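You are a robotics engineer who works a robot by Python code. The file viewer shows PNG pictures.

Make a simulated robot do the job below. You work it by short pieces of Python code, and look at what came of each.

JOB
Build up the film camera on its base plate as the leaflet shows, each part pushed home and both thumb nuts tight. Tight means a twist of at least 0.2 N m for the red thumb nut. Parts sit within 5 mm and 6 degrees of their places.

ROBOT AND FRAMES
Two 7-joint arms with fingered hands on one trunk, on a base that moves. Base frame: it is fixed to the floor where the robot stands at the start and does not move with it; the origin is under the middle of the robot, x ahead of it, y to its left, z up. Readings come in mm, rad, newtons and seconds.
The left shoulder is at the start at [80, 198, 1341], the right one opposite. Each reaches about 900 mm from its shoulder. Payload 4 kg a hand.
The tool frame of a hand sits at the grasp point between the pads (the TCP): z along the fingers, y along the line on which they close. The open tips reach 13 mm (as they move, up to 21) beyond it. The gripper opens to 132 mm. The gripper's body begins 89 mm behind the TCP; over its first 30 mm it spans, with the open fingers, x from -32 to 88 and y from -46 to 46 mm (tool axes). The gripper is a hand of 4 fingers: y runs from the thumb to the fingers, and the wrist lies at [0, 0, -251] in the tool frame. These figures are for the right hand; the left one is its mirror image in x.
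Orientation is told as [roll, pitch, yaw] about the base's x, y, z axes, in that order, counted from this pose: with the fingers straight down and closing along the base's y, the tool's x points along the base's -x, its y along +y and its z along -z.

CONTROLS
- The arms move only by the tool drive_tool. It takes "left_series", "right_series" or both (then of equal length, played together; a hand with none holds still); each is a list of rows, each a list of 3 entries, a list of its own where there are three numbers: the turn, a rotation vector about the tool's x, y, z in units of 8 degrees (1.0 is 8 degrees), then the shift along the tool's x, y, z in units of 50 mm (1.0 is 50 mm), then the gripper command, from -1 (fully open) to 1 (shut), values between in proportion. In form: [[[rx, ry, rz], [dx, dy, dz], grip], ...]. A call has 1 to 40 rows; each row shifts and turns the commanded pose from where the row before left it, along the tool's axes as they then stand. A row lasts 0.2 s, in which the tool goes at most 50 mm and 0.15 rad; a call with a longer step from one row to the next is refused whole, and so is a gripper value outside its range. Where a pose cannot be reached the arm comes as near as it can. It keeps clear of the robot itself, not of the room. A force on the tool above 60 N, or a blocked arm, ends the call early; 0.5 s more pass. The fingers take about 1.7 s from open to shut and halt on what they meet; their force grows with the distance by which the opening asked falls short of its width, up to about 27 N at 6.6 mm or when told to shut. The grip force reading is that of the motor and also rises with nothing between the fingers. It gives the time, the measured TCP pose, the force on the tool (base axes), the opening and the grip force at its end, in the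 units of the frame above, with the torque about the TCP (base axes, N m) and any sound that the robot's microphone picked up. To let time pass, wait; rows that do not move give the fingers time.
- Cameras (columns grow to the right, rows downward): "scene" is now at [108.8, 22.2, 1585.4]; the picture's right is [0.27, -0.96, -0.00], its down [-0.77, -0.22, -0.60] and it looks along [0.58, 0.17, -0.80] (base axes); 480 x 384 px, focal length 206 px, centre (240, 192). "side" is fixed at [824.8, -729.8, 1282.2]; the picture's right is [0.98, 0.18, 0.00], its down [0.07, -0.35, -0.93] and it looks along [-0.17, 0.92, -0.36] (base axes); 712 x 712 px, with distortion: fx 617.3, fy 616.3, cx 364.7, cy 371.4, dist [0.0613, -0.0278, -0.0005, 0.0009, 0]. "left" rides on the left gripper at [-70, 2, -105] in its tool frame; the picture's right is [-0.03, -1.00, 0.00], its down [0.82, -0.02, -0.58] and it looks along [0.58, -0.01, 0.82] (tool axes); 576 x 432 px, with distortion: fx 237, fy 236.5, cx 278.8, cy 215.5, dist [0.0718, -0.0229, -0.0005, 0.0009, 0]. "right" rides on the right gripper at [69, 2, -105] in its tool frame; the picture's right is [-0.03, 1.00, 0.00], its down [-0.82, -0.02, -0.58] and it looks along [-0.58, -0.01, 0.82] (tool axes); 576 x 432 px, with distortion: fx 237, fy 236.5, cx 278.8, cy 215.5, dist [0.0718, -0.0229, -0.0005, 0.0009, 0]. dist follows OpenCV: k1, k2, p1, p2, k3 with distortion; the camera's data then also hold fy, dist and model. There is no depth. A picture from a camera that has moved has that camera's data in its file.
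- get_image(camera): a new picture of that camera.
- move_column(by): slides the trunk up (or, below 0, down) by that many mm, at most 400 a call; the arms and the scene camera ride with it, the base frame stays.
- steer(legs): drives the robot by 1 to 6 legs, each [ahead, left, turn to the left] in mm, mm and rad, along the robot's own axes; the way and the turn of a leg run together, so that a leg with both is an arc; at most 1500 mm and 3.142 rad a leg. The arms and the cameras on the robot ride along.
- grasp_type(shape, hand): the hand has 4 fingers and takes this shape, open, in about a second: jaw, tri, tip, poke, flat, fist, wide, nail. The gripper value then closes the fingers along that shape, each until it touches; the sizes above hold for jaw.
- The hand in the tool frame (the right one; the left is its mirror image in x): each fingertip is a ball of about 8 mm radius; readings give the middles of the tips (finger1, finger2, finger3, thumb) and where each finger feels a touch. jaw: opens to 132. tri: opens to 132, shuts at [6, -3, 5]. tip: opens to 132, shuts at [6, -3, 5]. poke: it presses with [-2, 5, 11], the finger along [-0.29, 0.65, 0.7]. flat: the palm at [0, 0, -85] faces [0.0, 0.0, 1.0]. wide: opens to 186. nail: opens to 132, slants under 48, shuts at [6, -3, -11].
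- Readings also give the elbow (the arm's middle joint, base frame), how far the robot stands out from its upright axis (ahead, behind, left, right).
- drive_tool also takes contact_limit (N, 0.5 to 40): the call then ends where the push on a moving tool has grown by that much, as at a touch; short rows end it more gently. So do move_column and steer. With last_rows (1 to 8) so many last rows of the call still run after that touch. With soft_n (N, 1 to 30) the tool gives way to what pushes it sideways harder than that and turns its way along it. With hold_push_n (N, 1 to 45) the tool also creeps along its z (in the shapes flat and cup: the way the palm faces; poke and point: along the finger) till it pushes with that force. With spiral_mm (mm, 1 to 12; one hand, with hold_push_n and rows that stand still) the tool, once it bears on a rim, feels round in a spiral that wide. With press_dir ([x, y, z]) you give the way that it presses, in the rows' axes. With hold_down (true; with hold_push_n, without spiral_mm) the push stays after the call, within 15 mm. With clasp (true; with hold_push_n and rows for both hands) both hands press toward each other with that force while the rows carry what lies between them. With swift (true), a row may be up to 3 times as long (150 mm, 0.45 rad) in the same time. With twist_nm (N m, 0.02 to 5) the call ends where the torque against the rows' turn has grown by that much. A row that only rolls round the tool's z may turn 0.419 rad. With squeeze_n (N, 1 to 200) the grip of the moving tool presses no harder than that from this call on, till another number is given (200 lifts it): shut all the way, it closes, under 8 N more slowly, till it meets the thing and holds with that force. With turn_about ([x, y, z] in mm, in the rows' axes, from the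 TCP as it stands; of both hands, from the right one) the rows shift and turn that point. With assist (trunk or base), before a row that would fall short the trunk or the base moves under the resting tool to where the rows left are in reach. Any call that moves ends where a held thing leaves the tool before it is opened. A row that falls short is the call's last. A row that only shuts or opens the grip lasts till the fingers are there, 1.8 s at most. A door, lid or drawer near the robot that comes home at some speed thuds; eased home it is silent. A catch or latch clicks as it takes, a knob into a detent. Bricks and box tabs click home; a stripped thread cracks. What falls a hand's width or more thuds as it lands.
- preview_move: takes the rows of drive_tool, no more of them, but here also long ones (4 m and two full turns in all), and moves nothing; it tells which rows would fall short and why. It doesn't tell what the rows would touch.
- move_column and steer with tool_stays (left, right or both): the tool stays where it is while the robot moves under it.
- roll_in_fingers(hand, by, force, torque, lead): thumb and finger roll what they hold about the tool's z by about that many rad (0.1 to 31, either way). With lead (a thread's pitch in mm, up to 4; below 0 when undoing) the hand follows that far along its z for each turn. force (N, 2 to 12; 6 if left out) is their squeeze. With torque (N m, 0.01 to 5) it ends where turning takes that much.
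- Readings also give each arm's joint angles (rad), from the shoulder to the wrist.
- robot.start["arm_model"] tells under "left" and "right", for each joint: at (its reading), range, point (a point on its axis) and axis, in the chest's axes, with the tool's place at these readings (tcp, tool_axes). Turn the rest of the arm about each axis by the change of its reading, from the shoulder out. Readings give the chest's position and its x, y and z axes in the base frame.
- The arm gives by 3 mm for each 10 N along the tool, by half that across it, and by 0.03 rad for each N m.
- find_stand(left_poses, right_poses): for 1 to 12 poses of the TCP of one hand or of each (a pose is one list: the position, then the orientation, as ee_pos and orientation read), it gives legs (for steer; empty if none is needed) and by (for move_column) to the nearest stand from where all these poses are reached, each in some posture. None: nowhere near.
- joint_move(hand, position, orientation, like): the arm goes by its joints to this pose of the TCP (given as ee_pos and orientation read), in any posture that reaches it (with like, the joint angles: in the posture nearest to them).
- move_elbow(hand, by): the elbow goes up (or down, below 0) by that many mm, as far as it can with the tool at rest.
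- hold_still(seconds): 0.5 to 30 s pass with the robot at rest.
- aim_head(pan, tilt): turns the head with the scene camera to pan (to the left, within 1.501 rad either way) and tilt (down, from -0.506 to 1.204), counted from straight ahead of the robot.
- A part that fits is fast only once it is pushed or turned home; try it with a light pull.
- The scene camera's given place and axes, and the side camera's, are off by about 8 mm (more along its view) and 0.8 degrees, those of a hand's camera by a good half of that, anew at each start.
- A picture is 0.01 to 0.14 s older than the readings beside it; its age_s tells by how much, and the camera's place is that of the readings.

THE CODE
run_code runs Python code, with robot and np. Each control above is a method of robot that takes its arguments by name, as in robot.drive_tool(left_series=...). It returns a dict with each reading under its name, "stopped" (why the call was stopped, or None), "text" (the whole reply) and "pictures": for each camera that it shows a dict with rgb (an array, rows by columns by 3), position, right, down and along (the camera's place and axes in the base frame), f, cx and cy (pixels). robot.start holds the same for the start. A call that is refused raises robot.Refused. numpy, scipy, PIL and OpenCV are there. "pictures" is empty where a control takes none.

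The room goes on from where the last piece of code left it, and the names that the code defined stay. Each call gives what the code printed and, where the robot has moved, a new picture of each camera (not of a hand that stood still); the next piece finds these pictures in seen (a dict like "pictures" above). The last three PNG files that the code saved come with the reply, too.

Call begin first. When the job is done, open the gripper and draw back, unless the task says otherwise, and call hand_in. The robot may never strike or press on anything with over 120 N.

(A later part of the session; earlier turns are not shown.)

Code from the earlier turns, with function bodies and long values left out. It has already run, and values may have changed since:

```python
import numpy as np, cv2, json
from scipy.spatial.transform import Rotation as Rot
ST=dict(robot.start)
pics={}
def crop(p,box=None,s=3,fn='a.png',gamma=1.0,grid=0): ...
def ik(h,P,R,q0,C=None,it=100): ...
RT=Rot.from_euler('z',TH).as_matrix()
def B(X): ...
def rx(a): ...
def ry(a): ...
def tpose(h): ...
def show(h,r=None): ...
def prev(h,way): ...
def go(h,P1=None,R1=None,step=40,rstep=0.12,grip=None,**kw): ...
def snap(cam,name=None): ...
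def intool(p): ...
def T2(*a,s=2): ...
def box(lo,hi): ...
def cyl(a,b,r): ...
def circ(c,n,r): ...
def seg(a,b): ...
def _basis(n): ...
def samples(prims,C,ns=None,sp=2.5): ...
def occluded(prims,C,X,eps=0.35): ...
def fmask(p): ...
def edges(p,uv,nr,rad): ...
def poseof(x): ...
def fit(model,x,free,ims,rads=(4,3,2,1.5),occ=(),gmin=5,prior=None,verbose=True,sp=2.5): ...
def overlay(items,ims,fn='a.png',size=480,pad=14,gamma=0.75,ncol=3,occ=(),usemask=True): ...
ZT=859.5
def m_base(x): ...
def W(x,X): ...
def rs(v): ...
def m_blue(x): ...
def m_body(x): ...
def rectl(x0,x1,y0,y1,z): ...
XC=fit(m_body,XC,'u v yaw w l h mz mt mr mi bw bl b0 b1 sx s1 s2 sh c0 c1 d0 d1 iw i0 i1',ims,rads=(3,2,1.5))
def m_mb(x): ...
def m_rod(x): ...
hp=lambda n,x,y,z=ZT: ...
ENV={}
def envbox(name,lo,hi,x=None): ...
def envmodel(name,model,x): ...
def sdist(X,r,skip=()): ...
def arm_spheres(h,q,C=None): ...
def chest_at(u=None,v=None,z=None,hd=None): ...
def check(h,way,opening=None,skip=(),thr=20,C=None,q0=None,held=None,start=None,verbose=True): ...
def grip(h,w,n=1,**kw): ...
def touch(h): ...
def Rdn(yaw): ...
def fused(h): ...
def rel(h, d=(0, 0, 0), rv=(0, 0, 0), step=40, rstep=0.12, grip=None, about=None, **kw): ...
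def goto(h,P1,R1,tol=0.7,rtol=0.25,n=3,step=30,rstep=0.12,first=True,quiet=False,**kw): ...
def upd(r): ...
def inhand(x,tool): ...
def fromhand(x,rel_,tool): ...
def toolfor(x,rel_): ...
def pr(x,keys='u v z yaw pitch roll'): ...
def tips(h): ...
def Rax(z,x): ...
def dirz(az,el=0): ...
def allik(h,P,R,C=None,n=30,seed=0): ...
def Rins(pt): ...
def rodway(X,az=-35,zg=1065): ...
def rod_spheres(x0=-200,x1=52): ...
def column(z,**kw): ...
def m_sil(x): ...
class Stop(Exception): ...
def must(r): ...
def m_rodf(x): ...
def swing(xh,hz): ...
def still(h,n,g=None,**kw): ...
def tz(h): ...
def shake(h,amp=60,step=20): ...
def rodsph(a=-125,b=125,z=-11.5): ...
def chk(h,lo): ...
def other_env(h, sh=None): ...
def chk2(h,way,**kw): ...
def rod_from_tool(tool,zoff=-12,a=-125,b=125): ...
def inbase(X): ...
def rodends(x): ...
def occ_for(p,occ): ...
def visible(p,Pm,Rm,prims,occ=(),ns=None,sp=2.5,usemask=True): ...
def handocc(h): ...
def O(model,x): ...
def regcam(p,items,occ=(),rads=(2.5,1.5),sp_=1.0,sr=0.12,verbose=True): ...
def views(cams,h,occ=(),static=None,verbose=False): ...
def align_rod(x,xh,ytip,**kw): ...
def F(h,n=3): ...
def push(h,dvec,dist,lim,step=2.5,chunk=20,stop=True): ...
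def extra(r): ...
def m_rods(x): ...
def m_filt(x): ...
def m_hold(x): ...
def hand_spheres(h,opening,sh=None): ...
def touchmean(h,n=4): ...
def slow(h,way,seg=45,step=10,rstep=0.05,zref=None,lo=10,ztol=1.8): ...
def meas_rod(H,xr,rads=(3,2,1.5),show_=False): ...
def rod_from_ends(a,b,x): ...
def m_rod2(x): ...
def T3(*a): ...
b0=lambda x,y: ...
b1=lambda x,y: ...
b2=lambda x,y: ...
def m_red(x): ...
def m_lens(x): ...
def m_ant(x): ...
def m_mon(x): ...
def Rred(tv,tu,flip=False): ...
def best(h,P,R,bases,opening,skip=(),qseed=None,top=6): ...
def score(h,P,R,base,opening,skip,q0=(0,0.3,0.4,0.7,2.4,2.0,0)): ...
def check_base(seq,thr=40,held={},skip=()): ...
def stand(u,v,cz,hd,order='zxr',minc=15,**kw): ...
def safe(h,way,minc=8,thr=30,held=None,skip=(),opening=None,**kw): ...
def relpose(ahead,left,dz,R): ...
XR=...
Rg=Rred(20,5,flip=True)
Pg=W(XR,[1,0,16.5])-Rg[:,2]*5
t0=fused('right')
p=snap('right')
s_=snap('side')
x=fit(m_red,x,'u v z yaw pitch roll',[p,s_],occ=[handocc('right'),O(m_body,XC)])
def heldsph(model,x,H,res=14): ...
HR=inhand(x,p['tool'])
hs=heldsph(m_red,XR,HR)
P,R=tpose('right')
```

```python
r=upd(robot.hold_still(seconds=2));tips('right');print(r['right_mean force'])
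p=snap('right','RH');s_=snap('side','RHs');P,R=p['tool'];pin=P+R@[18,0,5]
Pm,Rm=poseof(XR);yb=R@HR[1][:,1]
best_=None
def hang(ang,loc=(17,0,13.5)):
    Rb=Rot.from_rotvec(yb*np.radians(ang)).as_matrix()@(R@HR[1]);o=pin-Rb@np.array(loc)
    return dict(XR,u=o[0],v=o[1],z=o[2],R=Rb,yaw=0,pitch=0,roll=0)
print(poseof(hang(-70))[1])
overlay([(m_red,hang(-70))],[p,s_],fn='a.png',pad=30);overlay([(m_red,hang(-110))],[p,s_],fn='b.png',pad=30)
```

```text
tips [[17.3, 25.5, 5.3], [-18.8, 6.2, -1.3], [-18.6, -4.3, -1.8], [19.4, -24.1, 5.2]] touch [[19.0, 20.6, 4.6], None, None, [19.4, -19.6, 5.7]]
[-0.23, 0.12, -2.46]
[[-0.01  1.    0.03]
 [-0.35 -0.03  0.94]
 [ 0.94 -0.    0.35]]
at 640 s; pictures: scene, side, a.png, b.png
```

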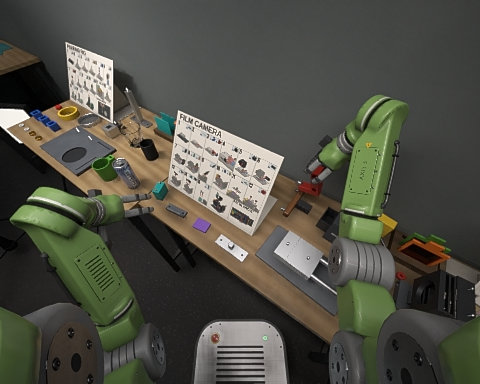

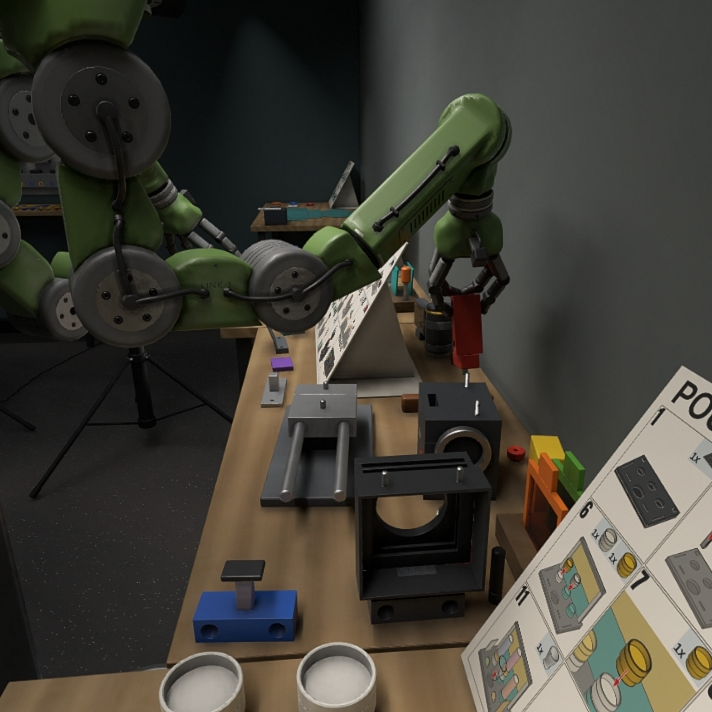

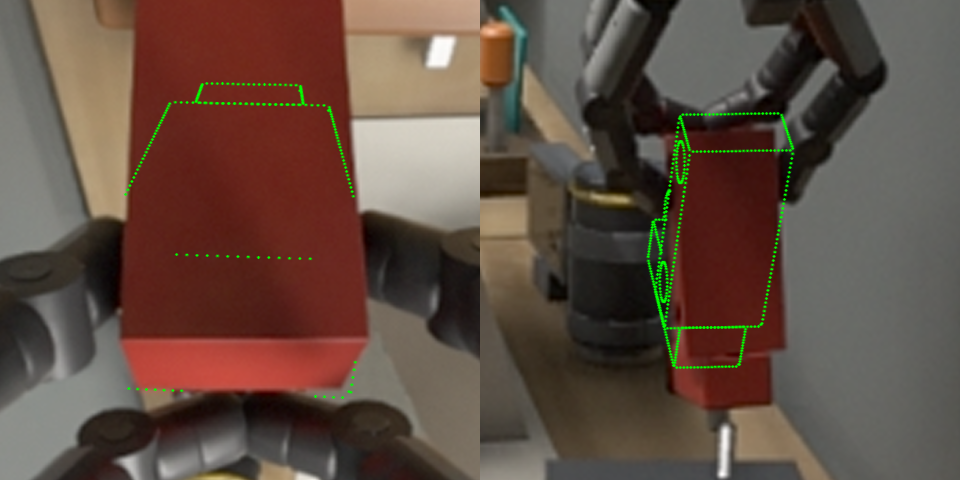

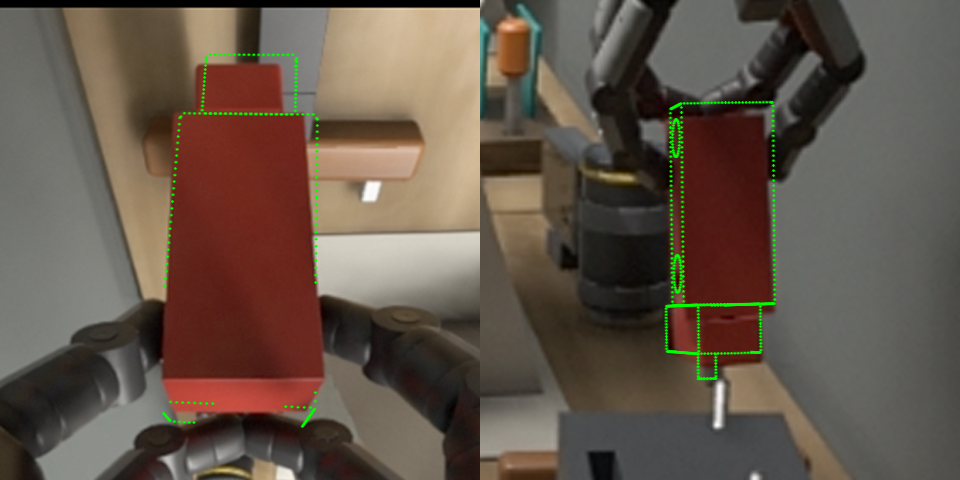

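```python
x=hang(-108,(21.5,0,14));x['roll']=0
Pm,Rm=poseof(x);Rm=ry(-3)@Rm;o=pin-Rm@np.array([21.5,0,14]);x.update(u=o[0],v=o[1],z=o[2],R=Rm)
x=fit(m_red,x,'u v z yaw pitch roll',[p,s_],occ=[handocc('right'),O(m_body,XC)],rads=(5,4,3,2,1.5));overlay([(m_red,x)],[p,s_],pad=30)
Pm,Rm=poseof(x);loc=Rm.T@(pin-Pm);print('pinch in block',loc,'R',Rm,'down in block',Rm.T@[0,0,-1])
```

```text
u=817.8(0.1) v=-64.0(0.3) z=1020.5(0.2) yaw=-0.4(0.2) pitch=2.7(0.2) roll=-0.5(0.5) | n,med: [(136, 0.23), (262, 0.65)]
pinch in block [21.79  0.47 13.67] R [[-0.05  1.    0.05]
 [ 0.26 -0.04  0.97]
 [ 0.97  0.06 -0.25]] down in block [-0.97 -0.06  0.25]
at 640 s; pictures: a.png
```

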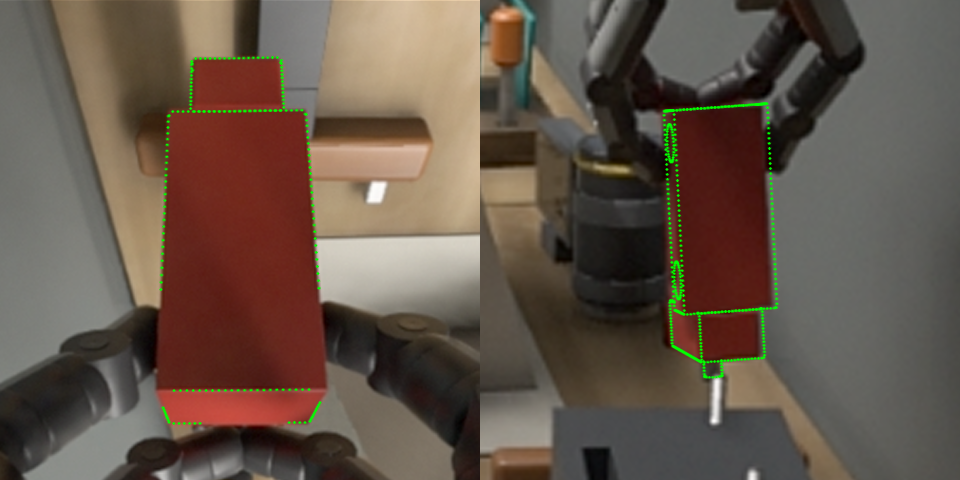

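```python
print('handle',T2(('B2',712,337),('B3',472,306)),T2(('B2',737,493),('B3',498,459),('P0',409,215)),T2(('B2',689,358),('B3',456,327)),T2(('B2',797,428),('B3',552,396),('P0',492,97)))
def low(th):
    t=np.radians(th);xh=np.array([-np.cos(t),np.sin(t)]);zh=np.array([np.sin(t),np.cos(t)])
    Pts=np.array([(-78,46),(-78,54),(-65.4,0),(-65.4,74.5),(44,0)]);Q=(Pts-loc[[0,2]])@np.array([xh,zh]);return Q
def laypath(v0,ths):
    out=[];Q=low(ths[0]);i=Q[:,1].argmin();pv=v0-Q[i,0];out.append((pv,-Q[i,1]))
    fine=np.linspace(ths[0],ths[-1],211);res={ths[0]:out[0]}
    for a,b in zip(fine,fine[1:]):
        Qa,Qb=low(a),low(b);i=Qb[:4,1].argmin();pv+=Qa[i,0]-Qb[i,0];res[round(b,1)]=(pv,-Qb[:,1].min())
    return [res[t] for t in ths]
ths=[105,95,85,75,65,55,45,35,25,15,8,0];LP=laypath(180,ths);print(np.round(LP,1).tolist())
def Rtilt(tv): return ry(-2)@rx(tv)@Rdn(90)
def pinpose(v,z,tv,u=828): R=Rtilt(tv);return np.array([u,v,z])-R@[18,0,5],R
tvs=np.interp(ths,[0,60,105],[36,42,42])
way0=[pinpose(20,1040,35,822),pinpose(LP[0][0],ZT+LP[0][1]+25,42)]
way1=[pinpose(v,ZT+z,tv) for (v,z),tv in zip(LP,tvs)]
f,w,qs=chk2('right',way0+way1,thr=35,skip=('table','apron','leafletfoot'));print(np.array(qs)[:,4])
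```

```text
handle (array([874.41,   4.68, 884.67]), [0.2, 0.2]) (array([728.82, -21.83, 880.69]), [0.4, 0.8, 1.1]) (array([856.67,  21.96, 872.49]), [0.2, 0.2]) (array([791.  , -73.5 , 886.76]), [0.5, 0.5, 0.8])
[[166.9, 106.8], [148.5, 102.9], [131.1, 96.6], [114.9, 88.0], [99.8, 84.8], [85.5, 79.3], [72.3, 71.3], [60.7, 61.2], [51.1, 49.2], [43.6, 35.8], [39.9, 25.7], [37.1, 13.7]]
check right IKfail [1, 2, 3, 4, 5, 6, 7, 8, 9, 10, 11, 12, 13] near {'wall': (24, 1, 'finger'), 'leaflet': (27, 1, 'finger'), 'leafletrib': (22, 2, 'finger'), 'handle': (13, 13, 'finger'), 'body': (28, 13, 'cam'), 'rods': (32, 13, 'arm'), 'base': (34, 13, 'arm')} q_end [ 0.18  0.47 -0.1   1.71  2.85  2.21 -0.19]
[2.77 2.85 2.85 2.85 2.85 2.85 2.85 2.85 2.85 2.85 2.85 2.85 2.85 2.85]
at 640 s; pictures: none, as the robot has not moved
```

```python
ENV['handle']=[];envbox('handle',[728,-24,ZT],[876,6,886]);envbox('handle',[790,-76,ZT],[822,-20,888]);envbox('handle',[850,0,ZT+6],[863,23,880]);envbox('handle',[738,0,ZT+6],[752,20,880])
LP=laypath(184,ths)
def maxtilt(v,z,q0):
    for tv in np.arange(40,10,-1.):
        P,R=pinpose(v,z,tv);q,ep,er=ik('right',B(P),RT@R,q0)
        if ep<0.5 and er<0.005 and q[4]<2.82: return tv,q
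q=ST['right_joint angles'];tvs=[]
for v,z in[(LP[0][0],LP[0][1]+25)]+LP:
    tv,q=maxtilt(v,ZT+z,q);tvs.append(tv)
print(tvs)
way0=[pinpose(20,1040,28,822),pinpose(LP[0][0],ZT+LP[0][1]+25,tvs[0])]
way1=[pinpose(v,ZT+z,tv) for (v,z),tv in zip(LP,tvs[1:])]
f,w,qs=chk2('right',way0+way1,thr=35,skip=('table','apron','leafletfoot'));prev('right',way0+way1);
```

```text
[np.float64(29.0), np.float64(27.0), np.float64(28.0), np.float64(28.0), np.float64(28.0), np.float64(28.0), np.float64(28.0), np.float64(28.0), np.float64(27.0), np.float64(27.0), np.float64(26.0), np.float64(25.0), np.float64(24.0)]
check right IKfail [] near {'wall': (24, 1, 'finger'), 'leaflet': (10, 2, 'arm'), 'leafletrib': (22, 5, 'finger'), 'lens': (29, 2, 'finger'), 'handle': (5, 13, 'finger')} q_end [ 0.11  0.2   0.64  1.06  2.82  2.03 -0.11]
every row is in reach
right fingertips at the last pose, as now bent (base frame): [[760.0, 259.0, 873.0], [769.0, 293.0, 893.0], [780.0, 296.0, 895.0], [808.0, 271.0, 874.0]]
at 640 s; pictures: scene, side
```

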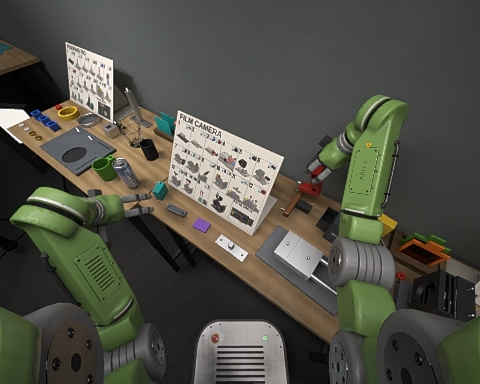

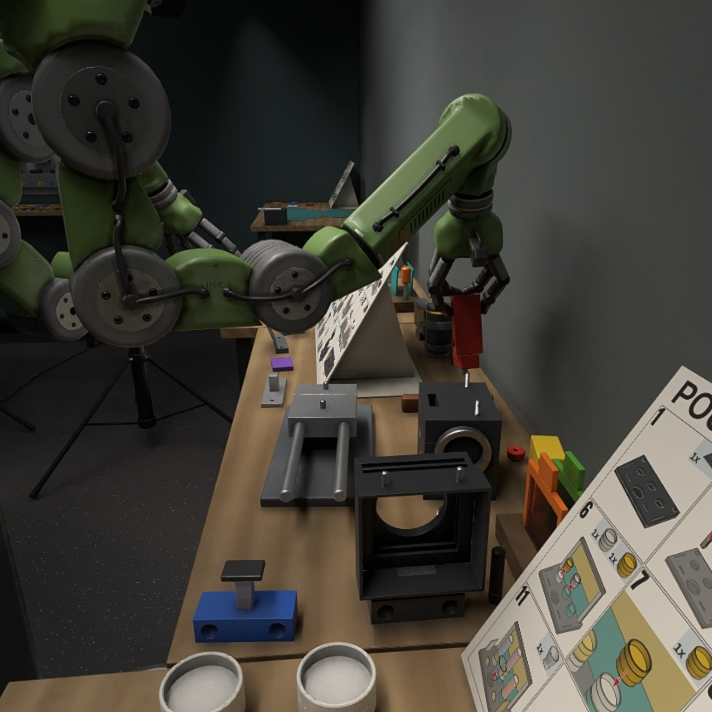

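```python
def Rtilt(tv): return rx(tv)@Rdn(90)
us=np.interp(ths,[0,45,105],[826,832,832])
way0=[pinpose(20,1040,28,826),pinpose(110,1005,30,832),pinpose(LP[0][0],ZT+LP[0][1]+22,29,832)]
way1=[pinpose(v,ZT+z,tv,u) for (v,z),tv,u in zip(LP,tvs[1:],us)]
f,w,qs=chk2('right',way0+way1,thr=35,skip=('table','apron','leafletfoot'))
for wp in way0:
    must(go('right',*wp,step=6,rstep=0.04,contact_limit=5,quiet=True));print(tz('right'))
still('right',5,quiet=True);p=snap('right');s_=snap('side');P,R=p['tool'];pin=P+R@[18,0,5];print(pin)
Rm=ry(4.5)@poseof(x)[1];o=pin-Rm@loc;x2=dict(XR,u=o[0],v=o[1],z=o[2],R=Rm,yaw=0,pitch=0,roll=0)
x2=fit(m_red,x2,'u v z yaw pitch roll',[p,s_],occ=[handocc('right'),O(m_body,XC)],rads=(5,4,3,2,1.5));overlay([(m_red,x2)],[p,s_],pad=30)
Pm,Rm=poseof(x2);print('pinch in block',Rm.T@(pin-Pm),'down in block',Rm.T@[0,0,-1],'pin tip',W(x2,[-78,0,50]))
```

```text
check right IKfail [] near {'wall': (19, 9, 'finger'), 'leaflet': (14, 3, 'arm'), 'lens': (29, 3, 'finger'), 'leafletrib': (27, 4, 'finger'), 'handle': (5, 14, 'finger')} q_end [ 0.11  0.22  0.64  1.03  2.82  2.05 -0.12]
n=2 open 30.1 gf 22.1 touch z [5.1, 5.1]
n=2 open 30.1 gf 21.7 touch z [4.6, 5.3]
n=2 open 30.1 gf 21.9 touch z [5.4, 5.1]
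[831.74 170.19 988.9 ]
u=830.7(0.1) v=153.1(0.4) z=969.4(0.2) yaw=-0.7(0.2) pitch=6.6(0.3) roll=1.4(0.6) | n,med: [(122, 0.27), (255, 0.58)]
pinch in block [21.74  0.66 14.07] down in block [-0.99  0.01  0.14] pin tip [829.89 191.39 885.04]
at 652 s; pictures: scene, right, side, a.png
```

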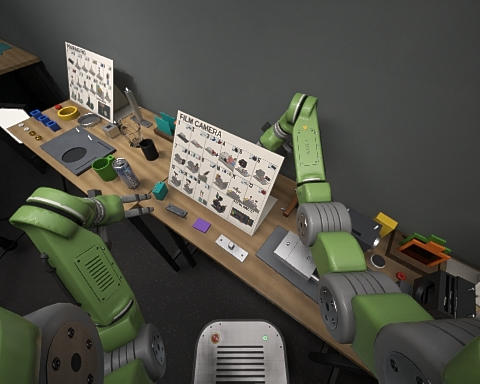

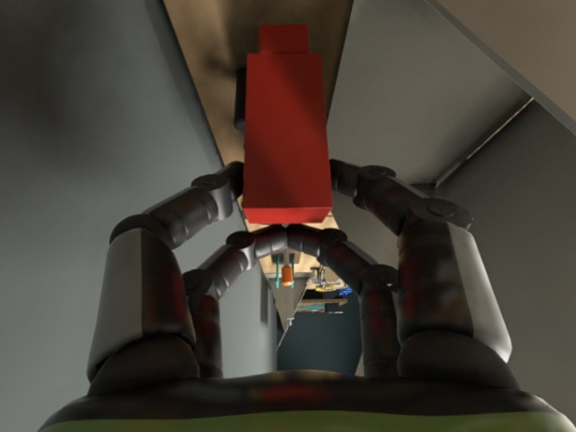

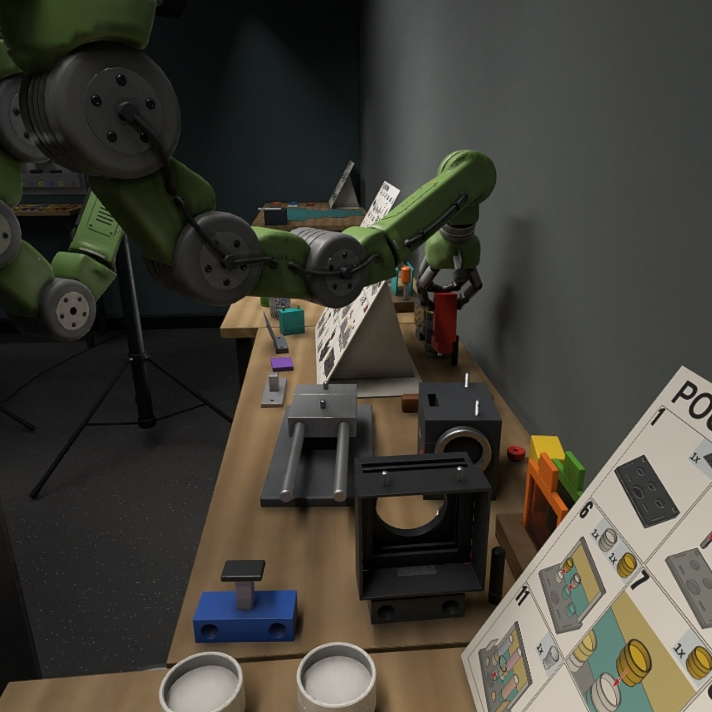

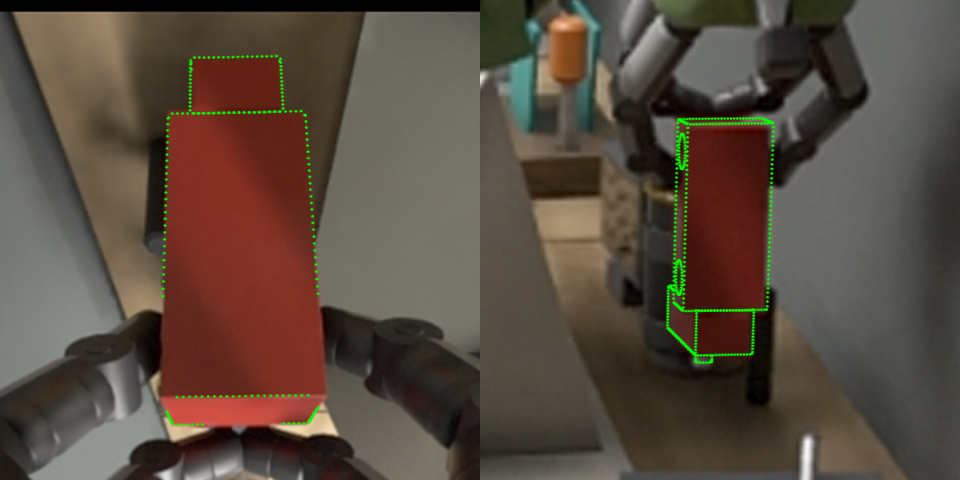

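```python
import inspect, time
for c in('side','scene','right'): snap(c,'N0'+c)
from PIL import Image
Image.fromarray(pics['N0side']['rgb']).save('a.png');crop(pics['N0scene'],s=2,fn='b.png');crop(pics['N0right'],s=2,fn='c.png')
print(tz('right'),tpose('right'))
```

```text
n=0 open 30.1 gf 22.0 touch z [] (array([ 831.77,  183.06, 1002.1 ]), array([[ 0.  , -1.  ,  0.  ],
       [-0.87, -0.  ,  0.49],
       [-0.49, -0.  , -0.87]]))
at 652 s; pictures: a.png, b.png, c.png
```

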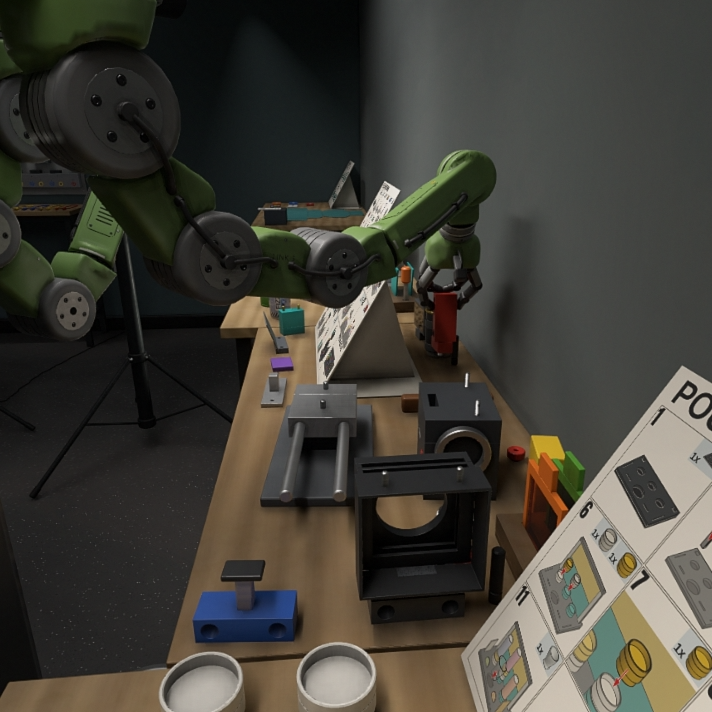

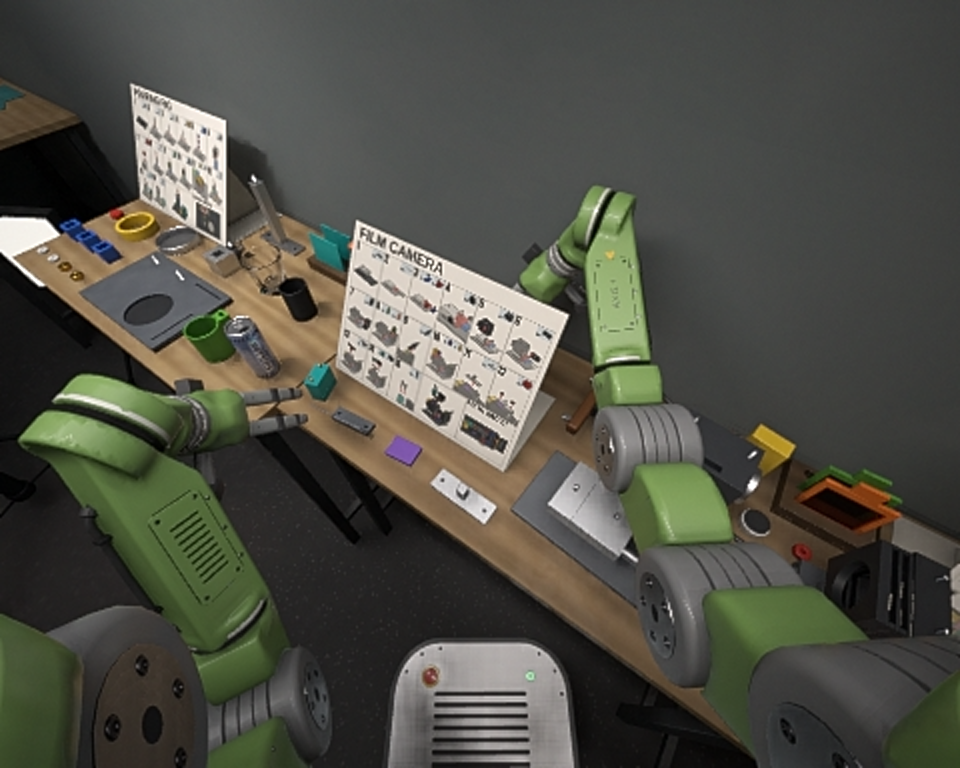

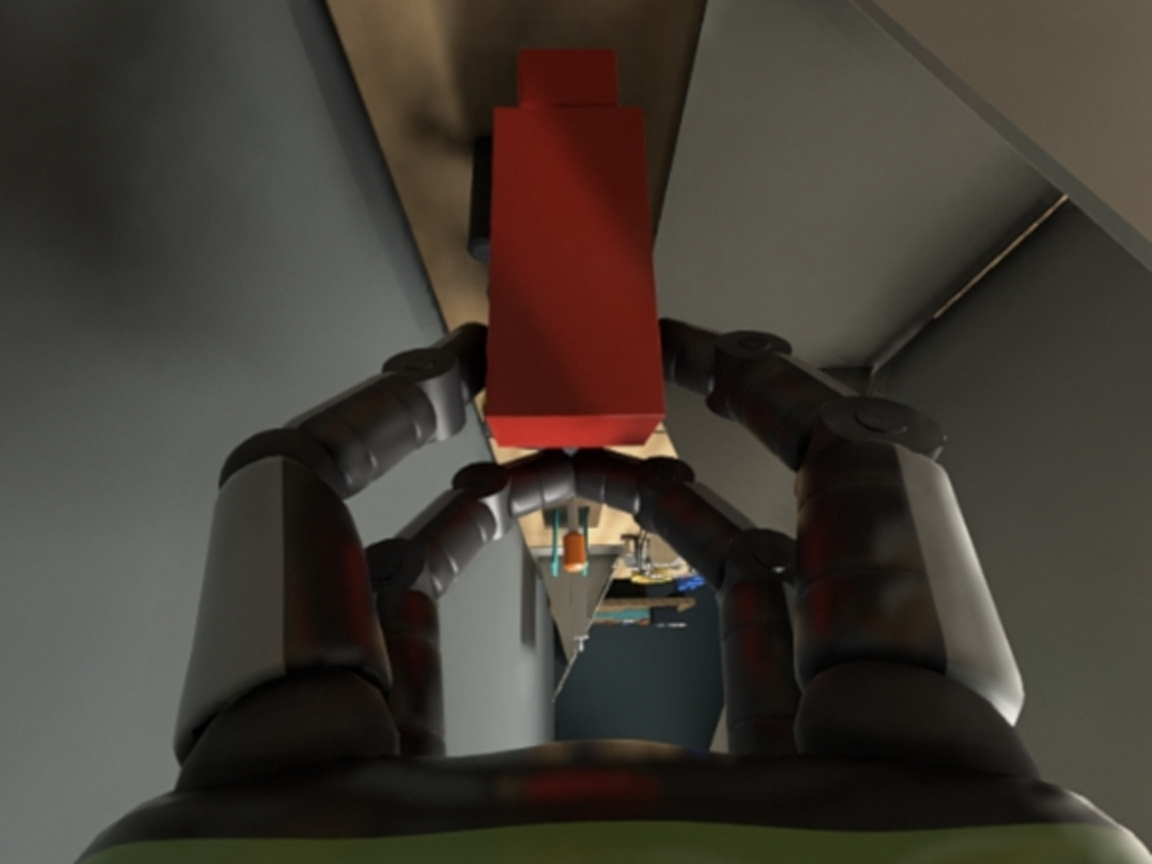

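```python
tips('right')
ths=[98,91,84,77,70,63,56,49,42,35,28,21,14,7,0]
def laypath2(v0,ths):
    Q=low(ths[0]);i=Q[:,1].argmin();pv=v0-Q[i,0];out=[(pv,-Q[i,1])]
    for A,Bb in zip(ths,ths[1:]):
        fine=np.linspace(A,Bb,15)
        for a,b in zip(fine,fine[1:]):
            Qa,Qb=low(a),low(b);i=Qb[:4,1].argmin();pv+=Qa[i,0]-Qb[i,0]
        out.append((pv,-Qb[:,1].min()))
    return out
print(low(98))
LP=laypath2(191,ths)
q=np.array(ST['right_joint angles'])
for t,(v,z) in zip(ths,LP): print(t,round(v,1),round(z,1))
for P,R in way1: print(P, np.degrees(np.arcsin(R[1,2])))
```

```text
tips [[17.3, 25.5, 5.3], [-18.8, 6.2, -1.3], [-18.6, -4.3, -1.8], [18.9, -24.1, 4.8]] touch None
[[  18.13 -103.32]
 [  26.05 -104.43]
 [ -25.67  -84.44]
 [  48.1   -94.81]
 [ -10.45   23.89]]
98 165.0 104.4
91 152.4 100.5
84 140.4 95.9
77 129.1 90.0
70 118.3 86.6
63 107.9 83.9
56 97.9 79.9
49 88.4 74.8
42 79.7 68.5
35 71.7 61.2
28 64.7 53.0
21 58.8 44.0
14 54.0 34.4
7 50.4 24.2
0 48.1 13.7
[832.   184.64 978.96] 26.999999999999996
[832.   166.07 975.29] 28.0
[832.   148.64 968.96] 28.0
[832.   132.49 960.39] 28.0
[832.   117.39 957.17] 28.0
[832.   103.04 951.63] 28.0
[832.    89.86 943.69] 28.0
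[830.67  78.49 933.34] 26.999999999999996
[829.33  68.83 921.37] 26.999999999999996
[828.    61.61 907.66] 26.0
[827.07  58.06 897.31] 25.0
[826.    55.52 885.06] 24.000000000000004
at 652 s; pictures: none, as the robot has not moved
```

```python
LP=laypath2(195,ths)
tvs=np.interp(ths,[0,14,28,49,98],[24,26,27,28,28]);us=np.interp(ths,[0,21,56,98],[826,828,832,832])
wayL=[pinpose(v,ZT+z,tv,u) for (v,z),tv,u in zip(LP,tvs,us)]
f,w,qs=chk2('right',wayL,thr=25,opening=34)
print([round(q[4],2) for q in qs])
print(F('right'))
must(go('right',*wayL[0],step=5,contact_limit=4));print(F('right'))
for k in (1,2,3):
    must(go('right',*wayL[k],step=5,quiet=True));print(ths[k],F('right'),ST['right_opening'])
snap('right','N1r');snap('side','N1s')
```

```text
check right IKfail [] near {'wall': (18, 6, 'finger'), 'leaflet': (14, 0, 'arm'), 'table': (5, 14, 'finger'), 'handle': (14, 14, 'finger'), 'leafletfoot': (13, 14, 'finger')} q_end [ 0.1   0.26  0.57  1.06  2.82  2.05 -0.1 ]
[np.float64(2.85), np.float64(2.85), np.float64(2.84), np.float64(2.84), np.float64(2.84), np.float64(2.83), np.float64(2.83), np.float64(2.83), np.float64(2.83), np.float64(2.83), np.float64(2.83), np.float64(2.83), np.float64(2.83), np.float64(2.82), np.float64(2.82)]
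[-0.28 -0.43 -2.58]
right T-pos [833.04 183.12 978.1 ] ori [  0.4  -27.85  89.84] F [ 0.19 -0.05 -1.5 ] M [ 0.02  0.02 -0.02] open 30.2 gf 22.6 q [-0.06  0.57  0.55  0.84  2.85  2.01  0.09] STOP: stopped in row 6 (right hand): the force on the tool changed by as much as was asked; the commanded pose now lies on the row's line, as far along as the tool got
Traceback (most recent call last):
  File "code102", line 7, in <module>
    must(go('right',*wayL[0],step=5,contact_limit=4));print(F('right'))
    ~~~~^^^^^^^^^^^^^^^^^^^^^^^^^^^^^^^^^^^^^^^^^^^^^
  File "code41", line 4, in must
    if r is not None and r['stopped']: raise Stop(r['stopped'])
                                       ^^^^^^^^^^^^^^^^^^^^^^^^
Stop: stopped in row 6 (right hand): the force on the tool changed by as much as was asked; the commanded pose now lies on the row's line, as far along as the tool got
at 655 s; pictures: scene, right, side
```

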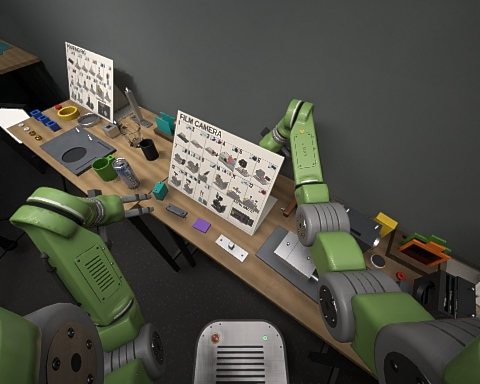

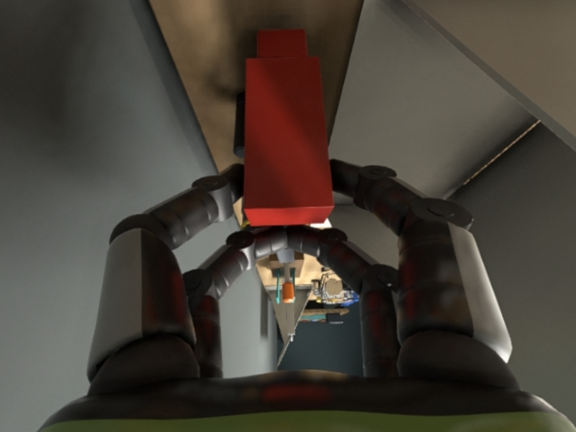

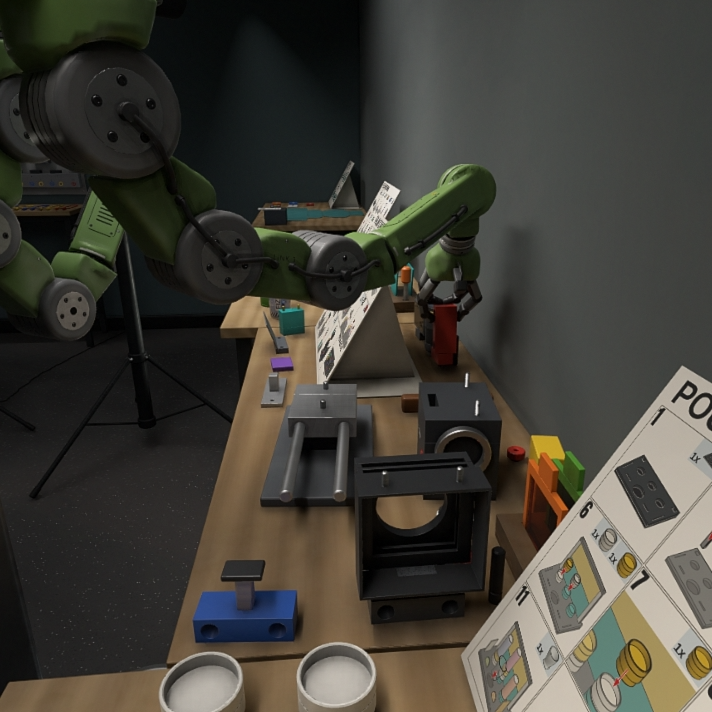

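```python
for k in range(1,7):
    must(go('right',*wayL[k],step=5,quiet=True));print(ths[k],F('right'),ST['right_opening'])
```

```text
91 [-0.01 -0.6   1.44] 30.3
84 [-0.42  0.21  0.28] 30.2
77 [ 0.3  -1.27  2.06] 30.2
70 [-0.62  0.73  3.31] 30.2
63 [ 1.13 -0.11  3.24] 30.2
56 [ 0.16 -0.2   1.96] 30.2
at 665 s; pictures: scene, right, side
```

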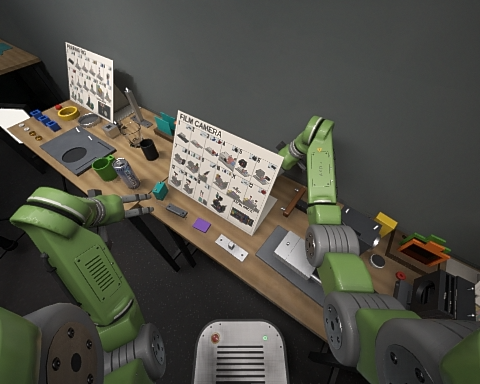

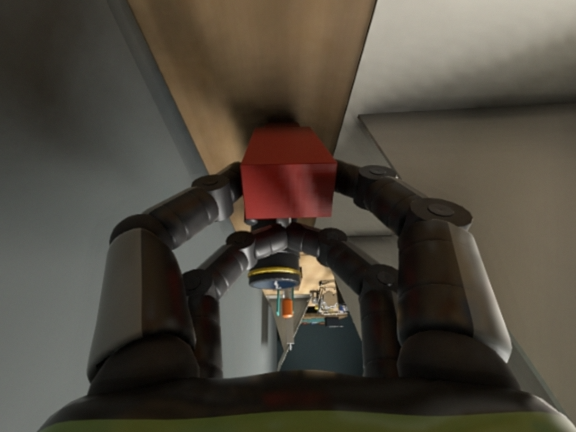

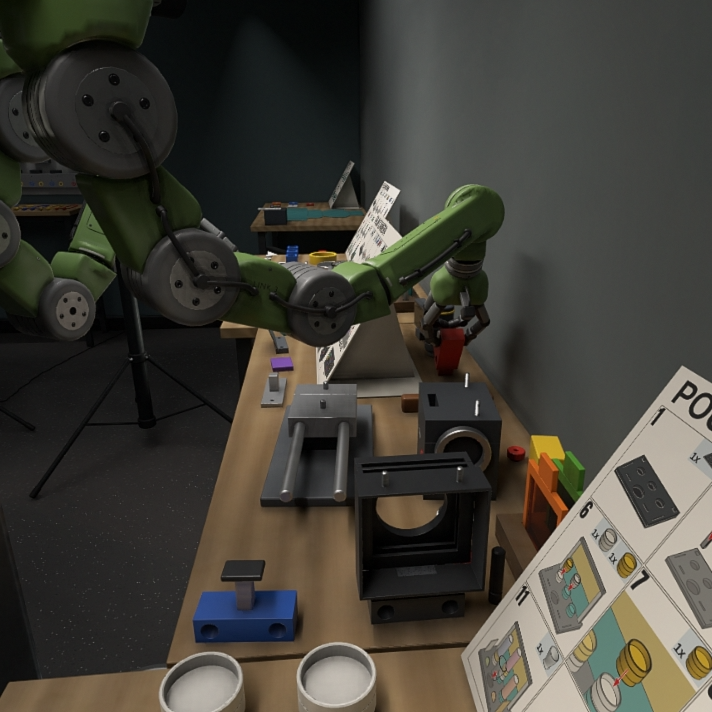

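```python
snap('right','N2r');snap('side','N2s');tips('right')
P,R=tpose('right');pin=P+R@[18,0,5]
def redat(th,pin,loc=loc):
    t=np.radians(th);xh=np.array([0,-np.cos(t),np.sin(t)]);zh=np.array([0,np.sin(t),np.cos(t)]);Rb=np.c_[xh,np.cross(zh,xh),zh];o=pin-Rb@loc
    return dict(XR,u=o[0],v=o[1],z=o[2],R=Rb,yaw=0,pitch=0,roll=0)
x3=redat(56,pin)
x3=fit(m_red,x3,'u v z yaw pitch roll',['N2r','N2s'],occ=[handocc('right')],rads=(8,5,3,2))
overlay([(m_red,x3)],['N2r','N2s'],size=600,occ=[handocc('right')],pad=25)
print(poseof(x3), W(x3,[[-78,0,50],[-65.4,13.7,0],[-65.4,-13.7,0]]))
```

```text
tips [[18.4, 25.8, 4.9], [-18.8, 6.2, -1.3], [-18.6, -4.3, -1.8], [19.4, -23.7, 3.5]] touch None
u=830.2(0.2) v=102.3(0.5) z=914.6(0.4) yaw=-1.0(0.3) pitch=-0.6(0.2) roll=-0.7(0.5) | n,med: [(119, 0.23), (203, 0.48)]
(array([830.2 , 102.29, 914.64]), array([[-0.02,  1.  ,  0.01],
       [-0.55, -0.02,  0.83],
       [ 0.83,  0.01,  0.55]])) [[832.18 186.98 877.13]
 [845.05 138.06 860.19]
 [817.65 138.6  859.97]]
at 665 s; pictures: a.png
```

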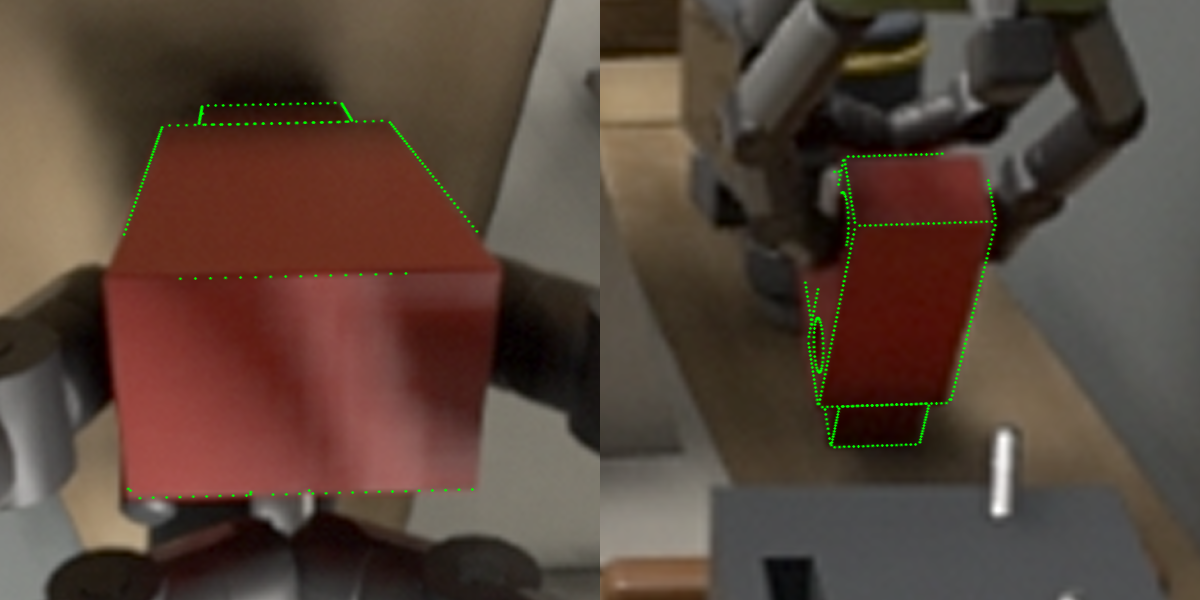

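```python
for k in range(7,13):
    must(go('right',*wayL[k],step=5,quiet=True));print(ths[k],F('right'),ST['right_opening'])
tips('right')
```

```text
49 [-0.18  0.49  0.38] 29.9
42 [0.28 0.36 0.07] 29.9
35 [ 0.59 -1.46  1.49] 29.9
28 [ 0.75 -0.4   0.28] 29.8
21 [ 0.68  0.2  -0.25] 29.8
14 [-0.65  0.56  0.15] 30.0
tips [[18.4, 25.8, 4.9], [-18.8, 6.2, -1.3], [-18.6, -4.3, -1.8], [17.5, -23.5, 4.3]] touch [[17.8, 21.5, 5.3], None, None, [18.7, -19.0, 3.3]]
at 676 s; pictures: scene, right, side
```

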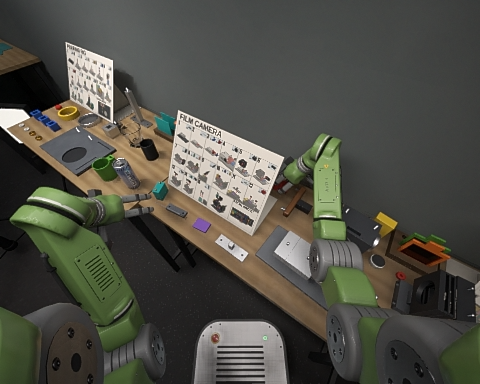

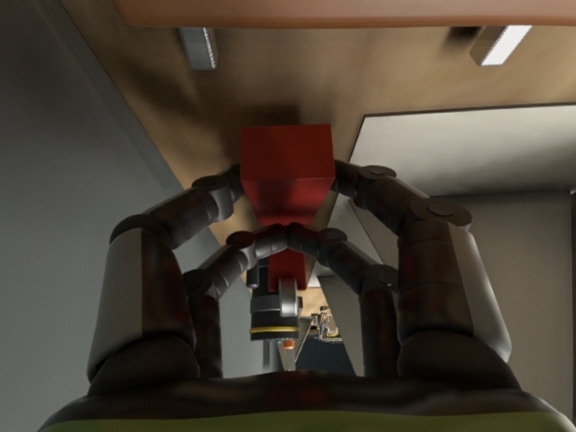

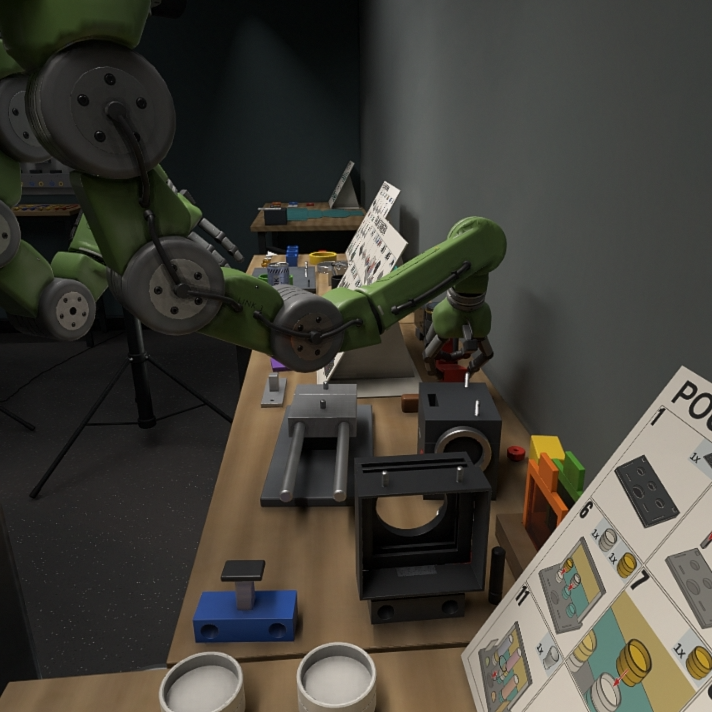

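```python
must(go('right',*wayL[13],step=4,quiet=True));print(F('right'))
P,R=wayL[14];r=go('right',P+[0,0,1],R,step=3,contact_limit=6);print(F('right'));tips('right')
grip('right',36,n=2);grip('right',44,n=2);grip('right',56,n=2);print(F('right'))
```

```text
[ 0.1  -0.76 -0.31]
right T-pos [824.65  65.92 886.6 ] ori [  0.17 -24.12  89.95] F [-0.49  0.45  2.6 ] M [ 0.28 -0.03  0.08] open 30.0 gf 22.0 q [ 0.1   0.23  0.62  1.03  2.82  2.05 -0.11] 
[-0.74  1.26  2.02]
tips [[18.4, 25.5, 5.0], [-18.3, 5.9, -2.5], [-18.6, -4.3, -1.8], [17.7, -24.0, 5.5]] touch [[18.3, 20.8, 5.0], None, None, [17.7, -19.3, 5.5]]
right T-pos [825.48  65.89 886.2 ] ori [  0.23 -23.78  89.95] F [0.66 0.85 2.7 ] M [ 0.03 -0.01  0.02] open 33.1 gf 0.1 q [ 0.1   0.24  0.62  1.03  2.81  2.06 -0.11] 
right T-pos [824.53  64.39 884.9 ] ori [  0.29 -23.78  89.95] F [0.52 0.37 0.7 ] M [ 0.06 -0.02  0.01] open 45.1 gf 0.1 q [ 0.1   0.24  0.62  1.03  2.81  2.05 -0.11] 
right T-pos [824.89  64.92 884.1 ] ori [  0.29 -23.78  89.95] F [ 0.36 -0.93 -0.8 ] M [ 0.02 -0.01  0.  ] open 55.7 gf 0.1 q [ 0.1   0.24  0.62  1.03  2.81  2.05 -0.1 ] 
[-0.05 -0.19  0.27]
at 685 s; pictures: scene, right, side
```

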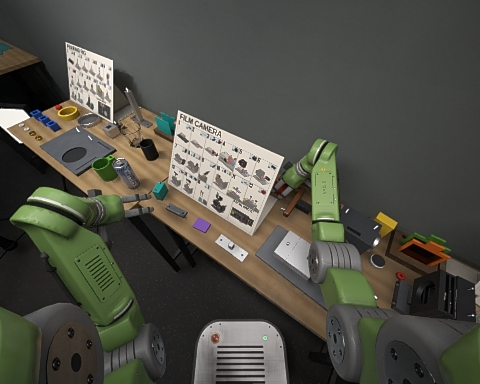

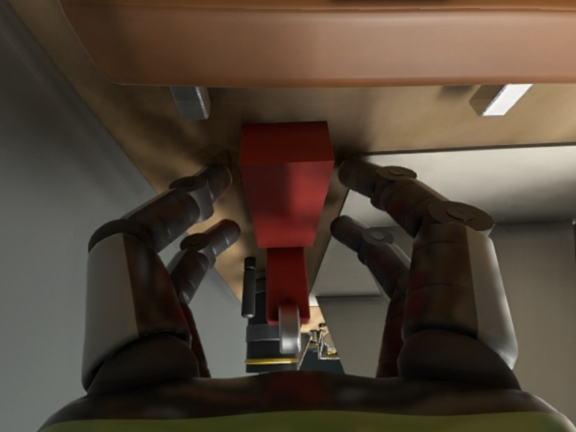

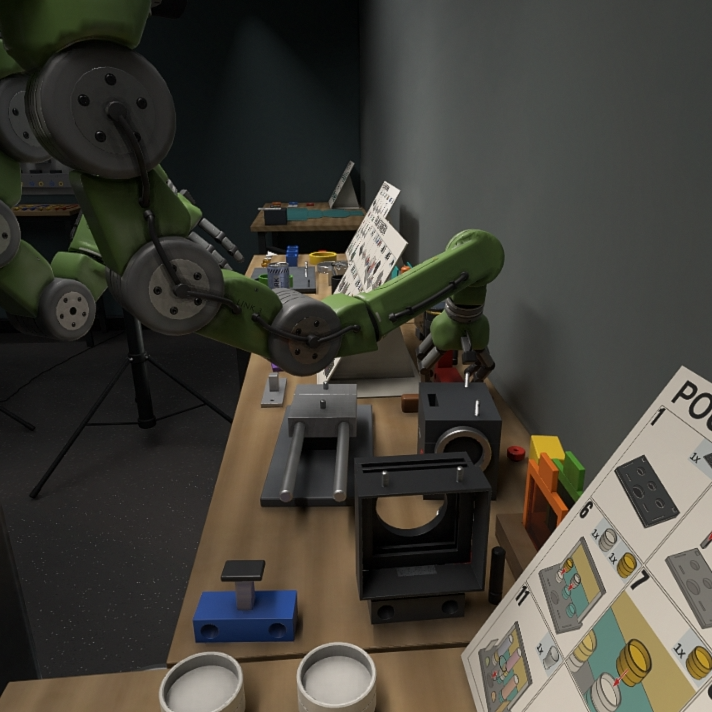

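```python
snap('right','N3r');snap('side','N3s')
XR=dict(XR,u=825,v=70,z=ZT,yaw=-90);XR.pop('R',None)
XR=fit(m_red,XR,'u v yaw',['N3r'],occ=[handocc('right')],rads=(10,6,3,2))
overlay([(m_red,XR)],['N3r','N3s'],size=500,occ=[handocc('right')],pad=25)
for tv in(6,8,10,12,14):
    R=rx(tv)@Rdn(90+XR['yaw']+90);c=W(XR,[-2,0,16.5]);P=c-R@[0,0,5]
    print(tv,end=' ');chk2('right',[(P,R)],opening=50,thr=25)
```

```text
u=824.8(0.1) v=71.9(0.1) yaw=-90.4(0.1) | n,med: [(221, 0.35)]
6 check right IKfail [] near {'table': (5, 0, 'finger'), 'wall': (19, 0, 'finger'), 'handle': (15, 0, 'finger'), 'leafletfoot': (5, 0, 'finger'), 'leaflet': (6, 0, 'arm')} q_end [-0.04  0.43  0.6   0.79  2.46  2.18 -0.09]
8 check right IKfail [] near {'table': (4, 0, 'finger'), 'wall': (19, 0, 'finger'), 'handle': (16, 0, 'finger'), 'leafletfoot': (5, 0, 'finger'), 'leaflet': (13, 0, 'arm')} q_end [-0.03  0.4   0.6   0.82  2.5   2.16 -0.09]
10 check right IKfail [] near {'table': (4, 0, 'finger'), 'wall': (19, 0, 'finger'), 'handle': (16, 0, 'finger'), 'leafletfoot': (5, 0, 'finger'), 'leaflet': (20, 0, 'arm')} q_end [-0.01  0.38  0.6   0.85  2.54  2.15 -0.09]
12 check right IKfail [] near {'table': (4, 0, 'finger'), 'wall': (20, 0, 'finger'), 'handle': (16, 0, 'finger'), 'leafletfoot': (5, 0, 'finger')} q_end [ 0.    0.36  0.61  0.88  2.58  2.13 -0.09]
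14 check right IKfail [] near {'table': (4, 0, 'finger'), 'wall': (20, 0, 'finger'), 'handle': (17, 0, 'finger'), 'leafletfoot': (4, 0, 'finger')} q_end [ 0.02  0.34  0.61  0.9   2.62  2.11 -0.08]
at 685 s; pictures: a.png
```

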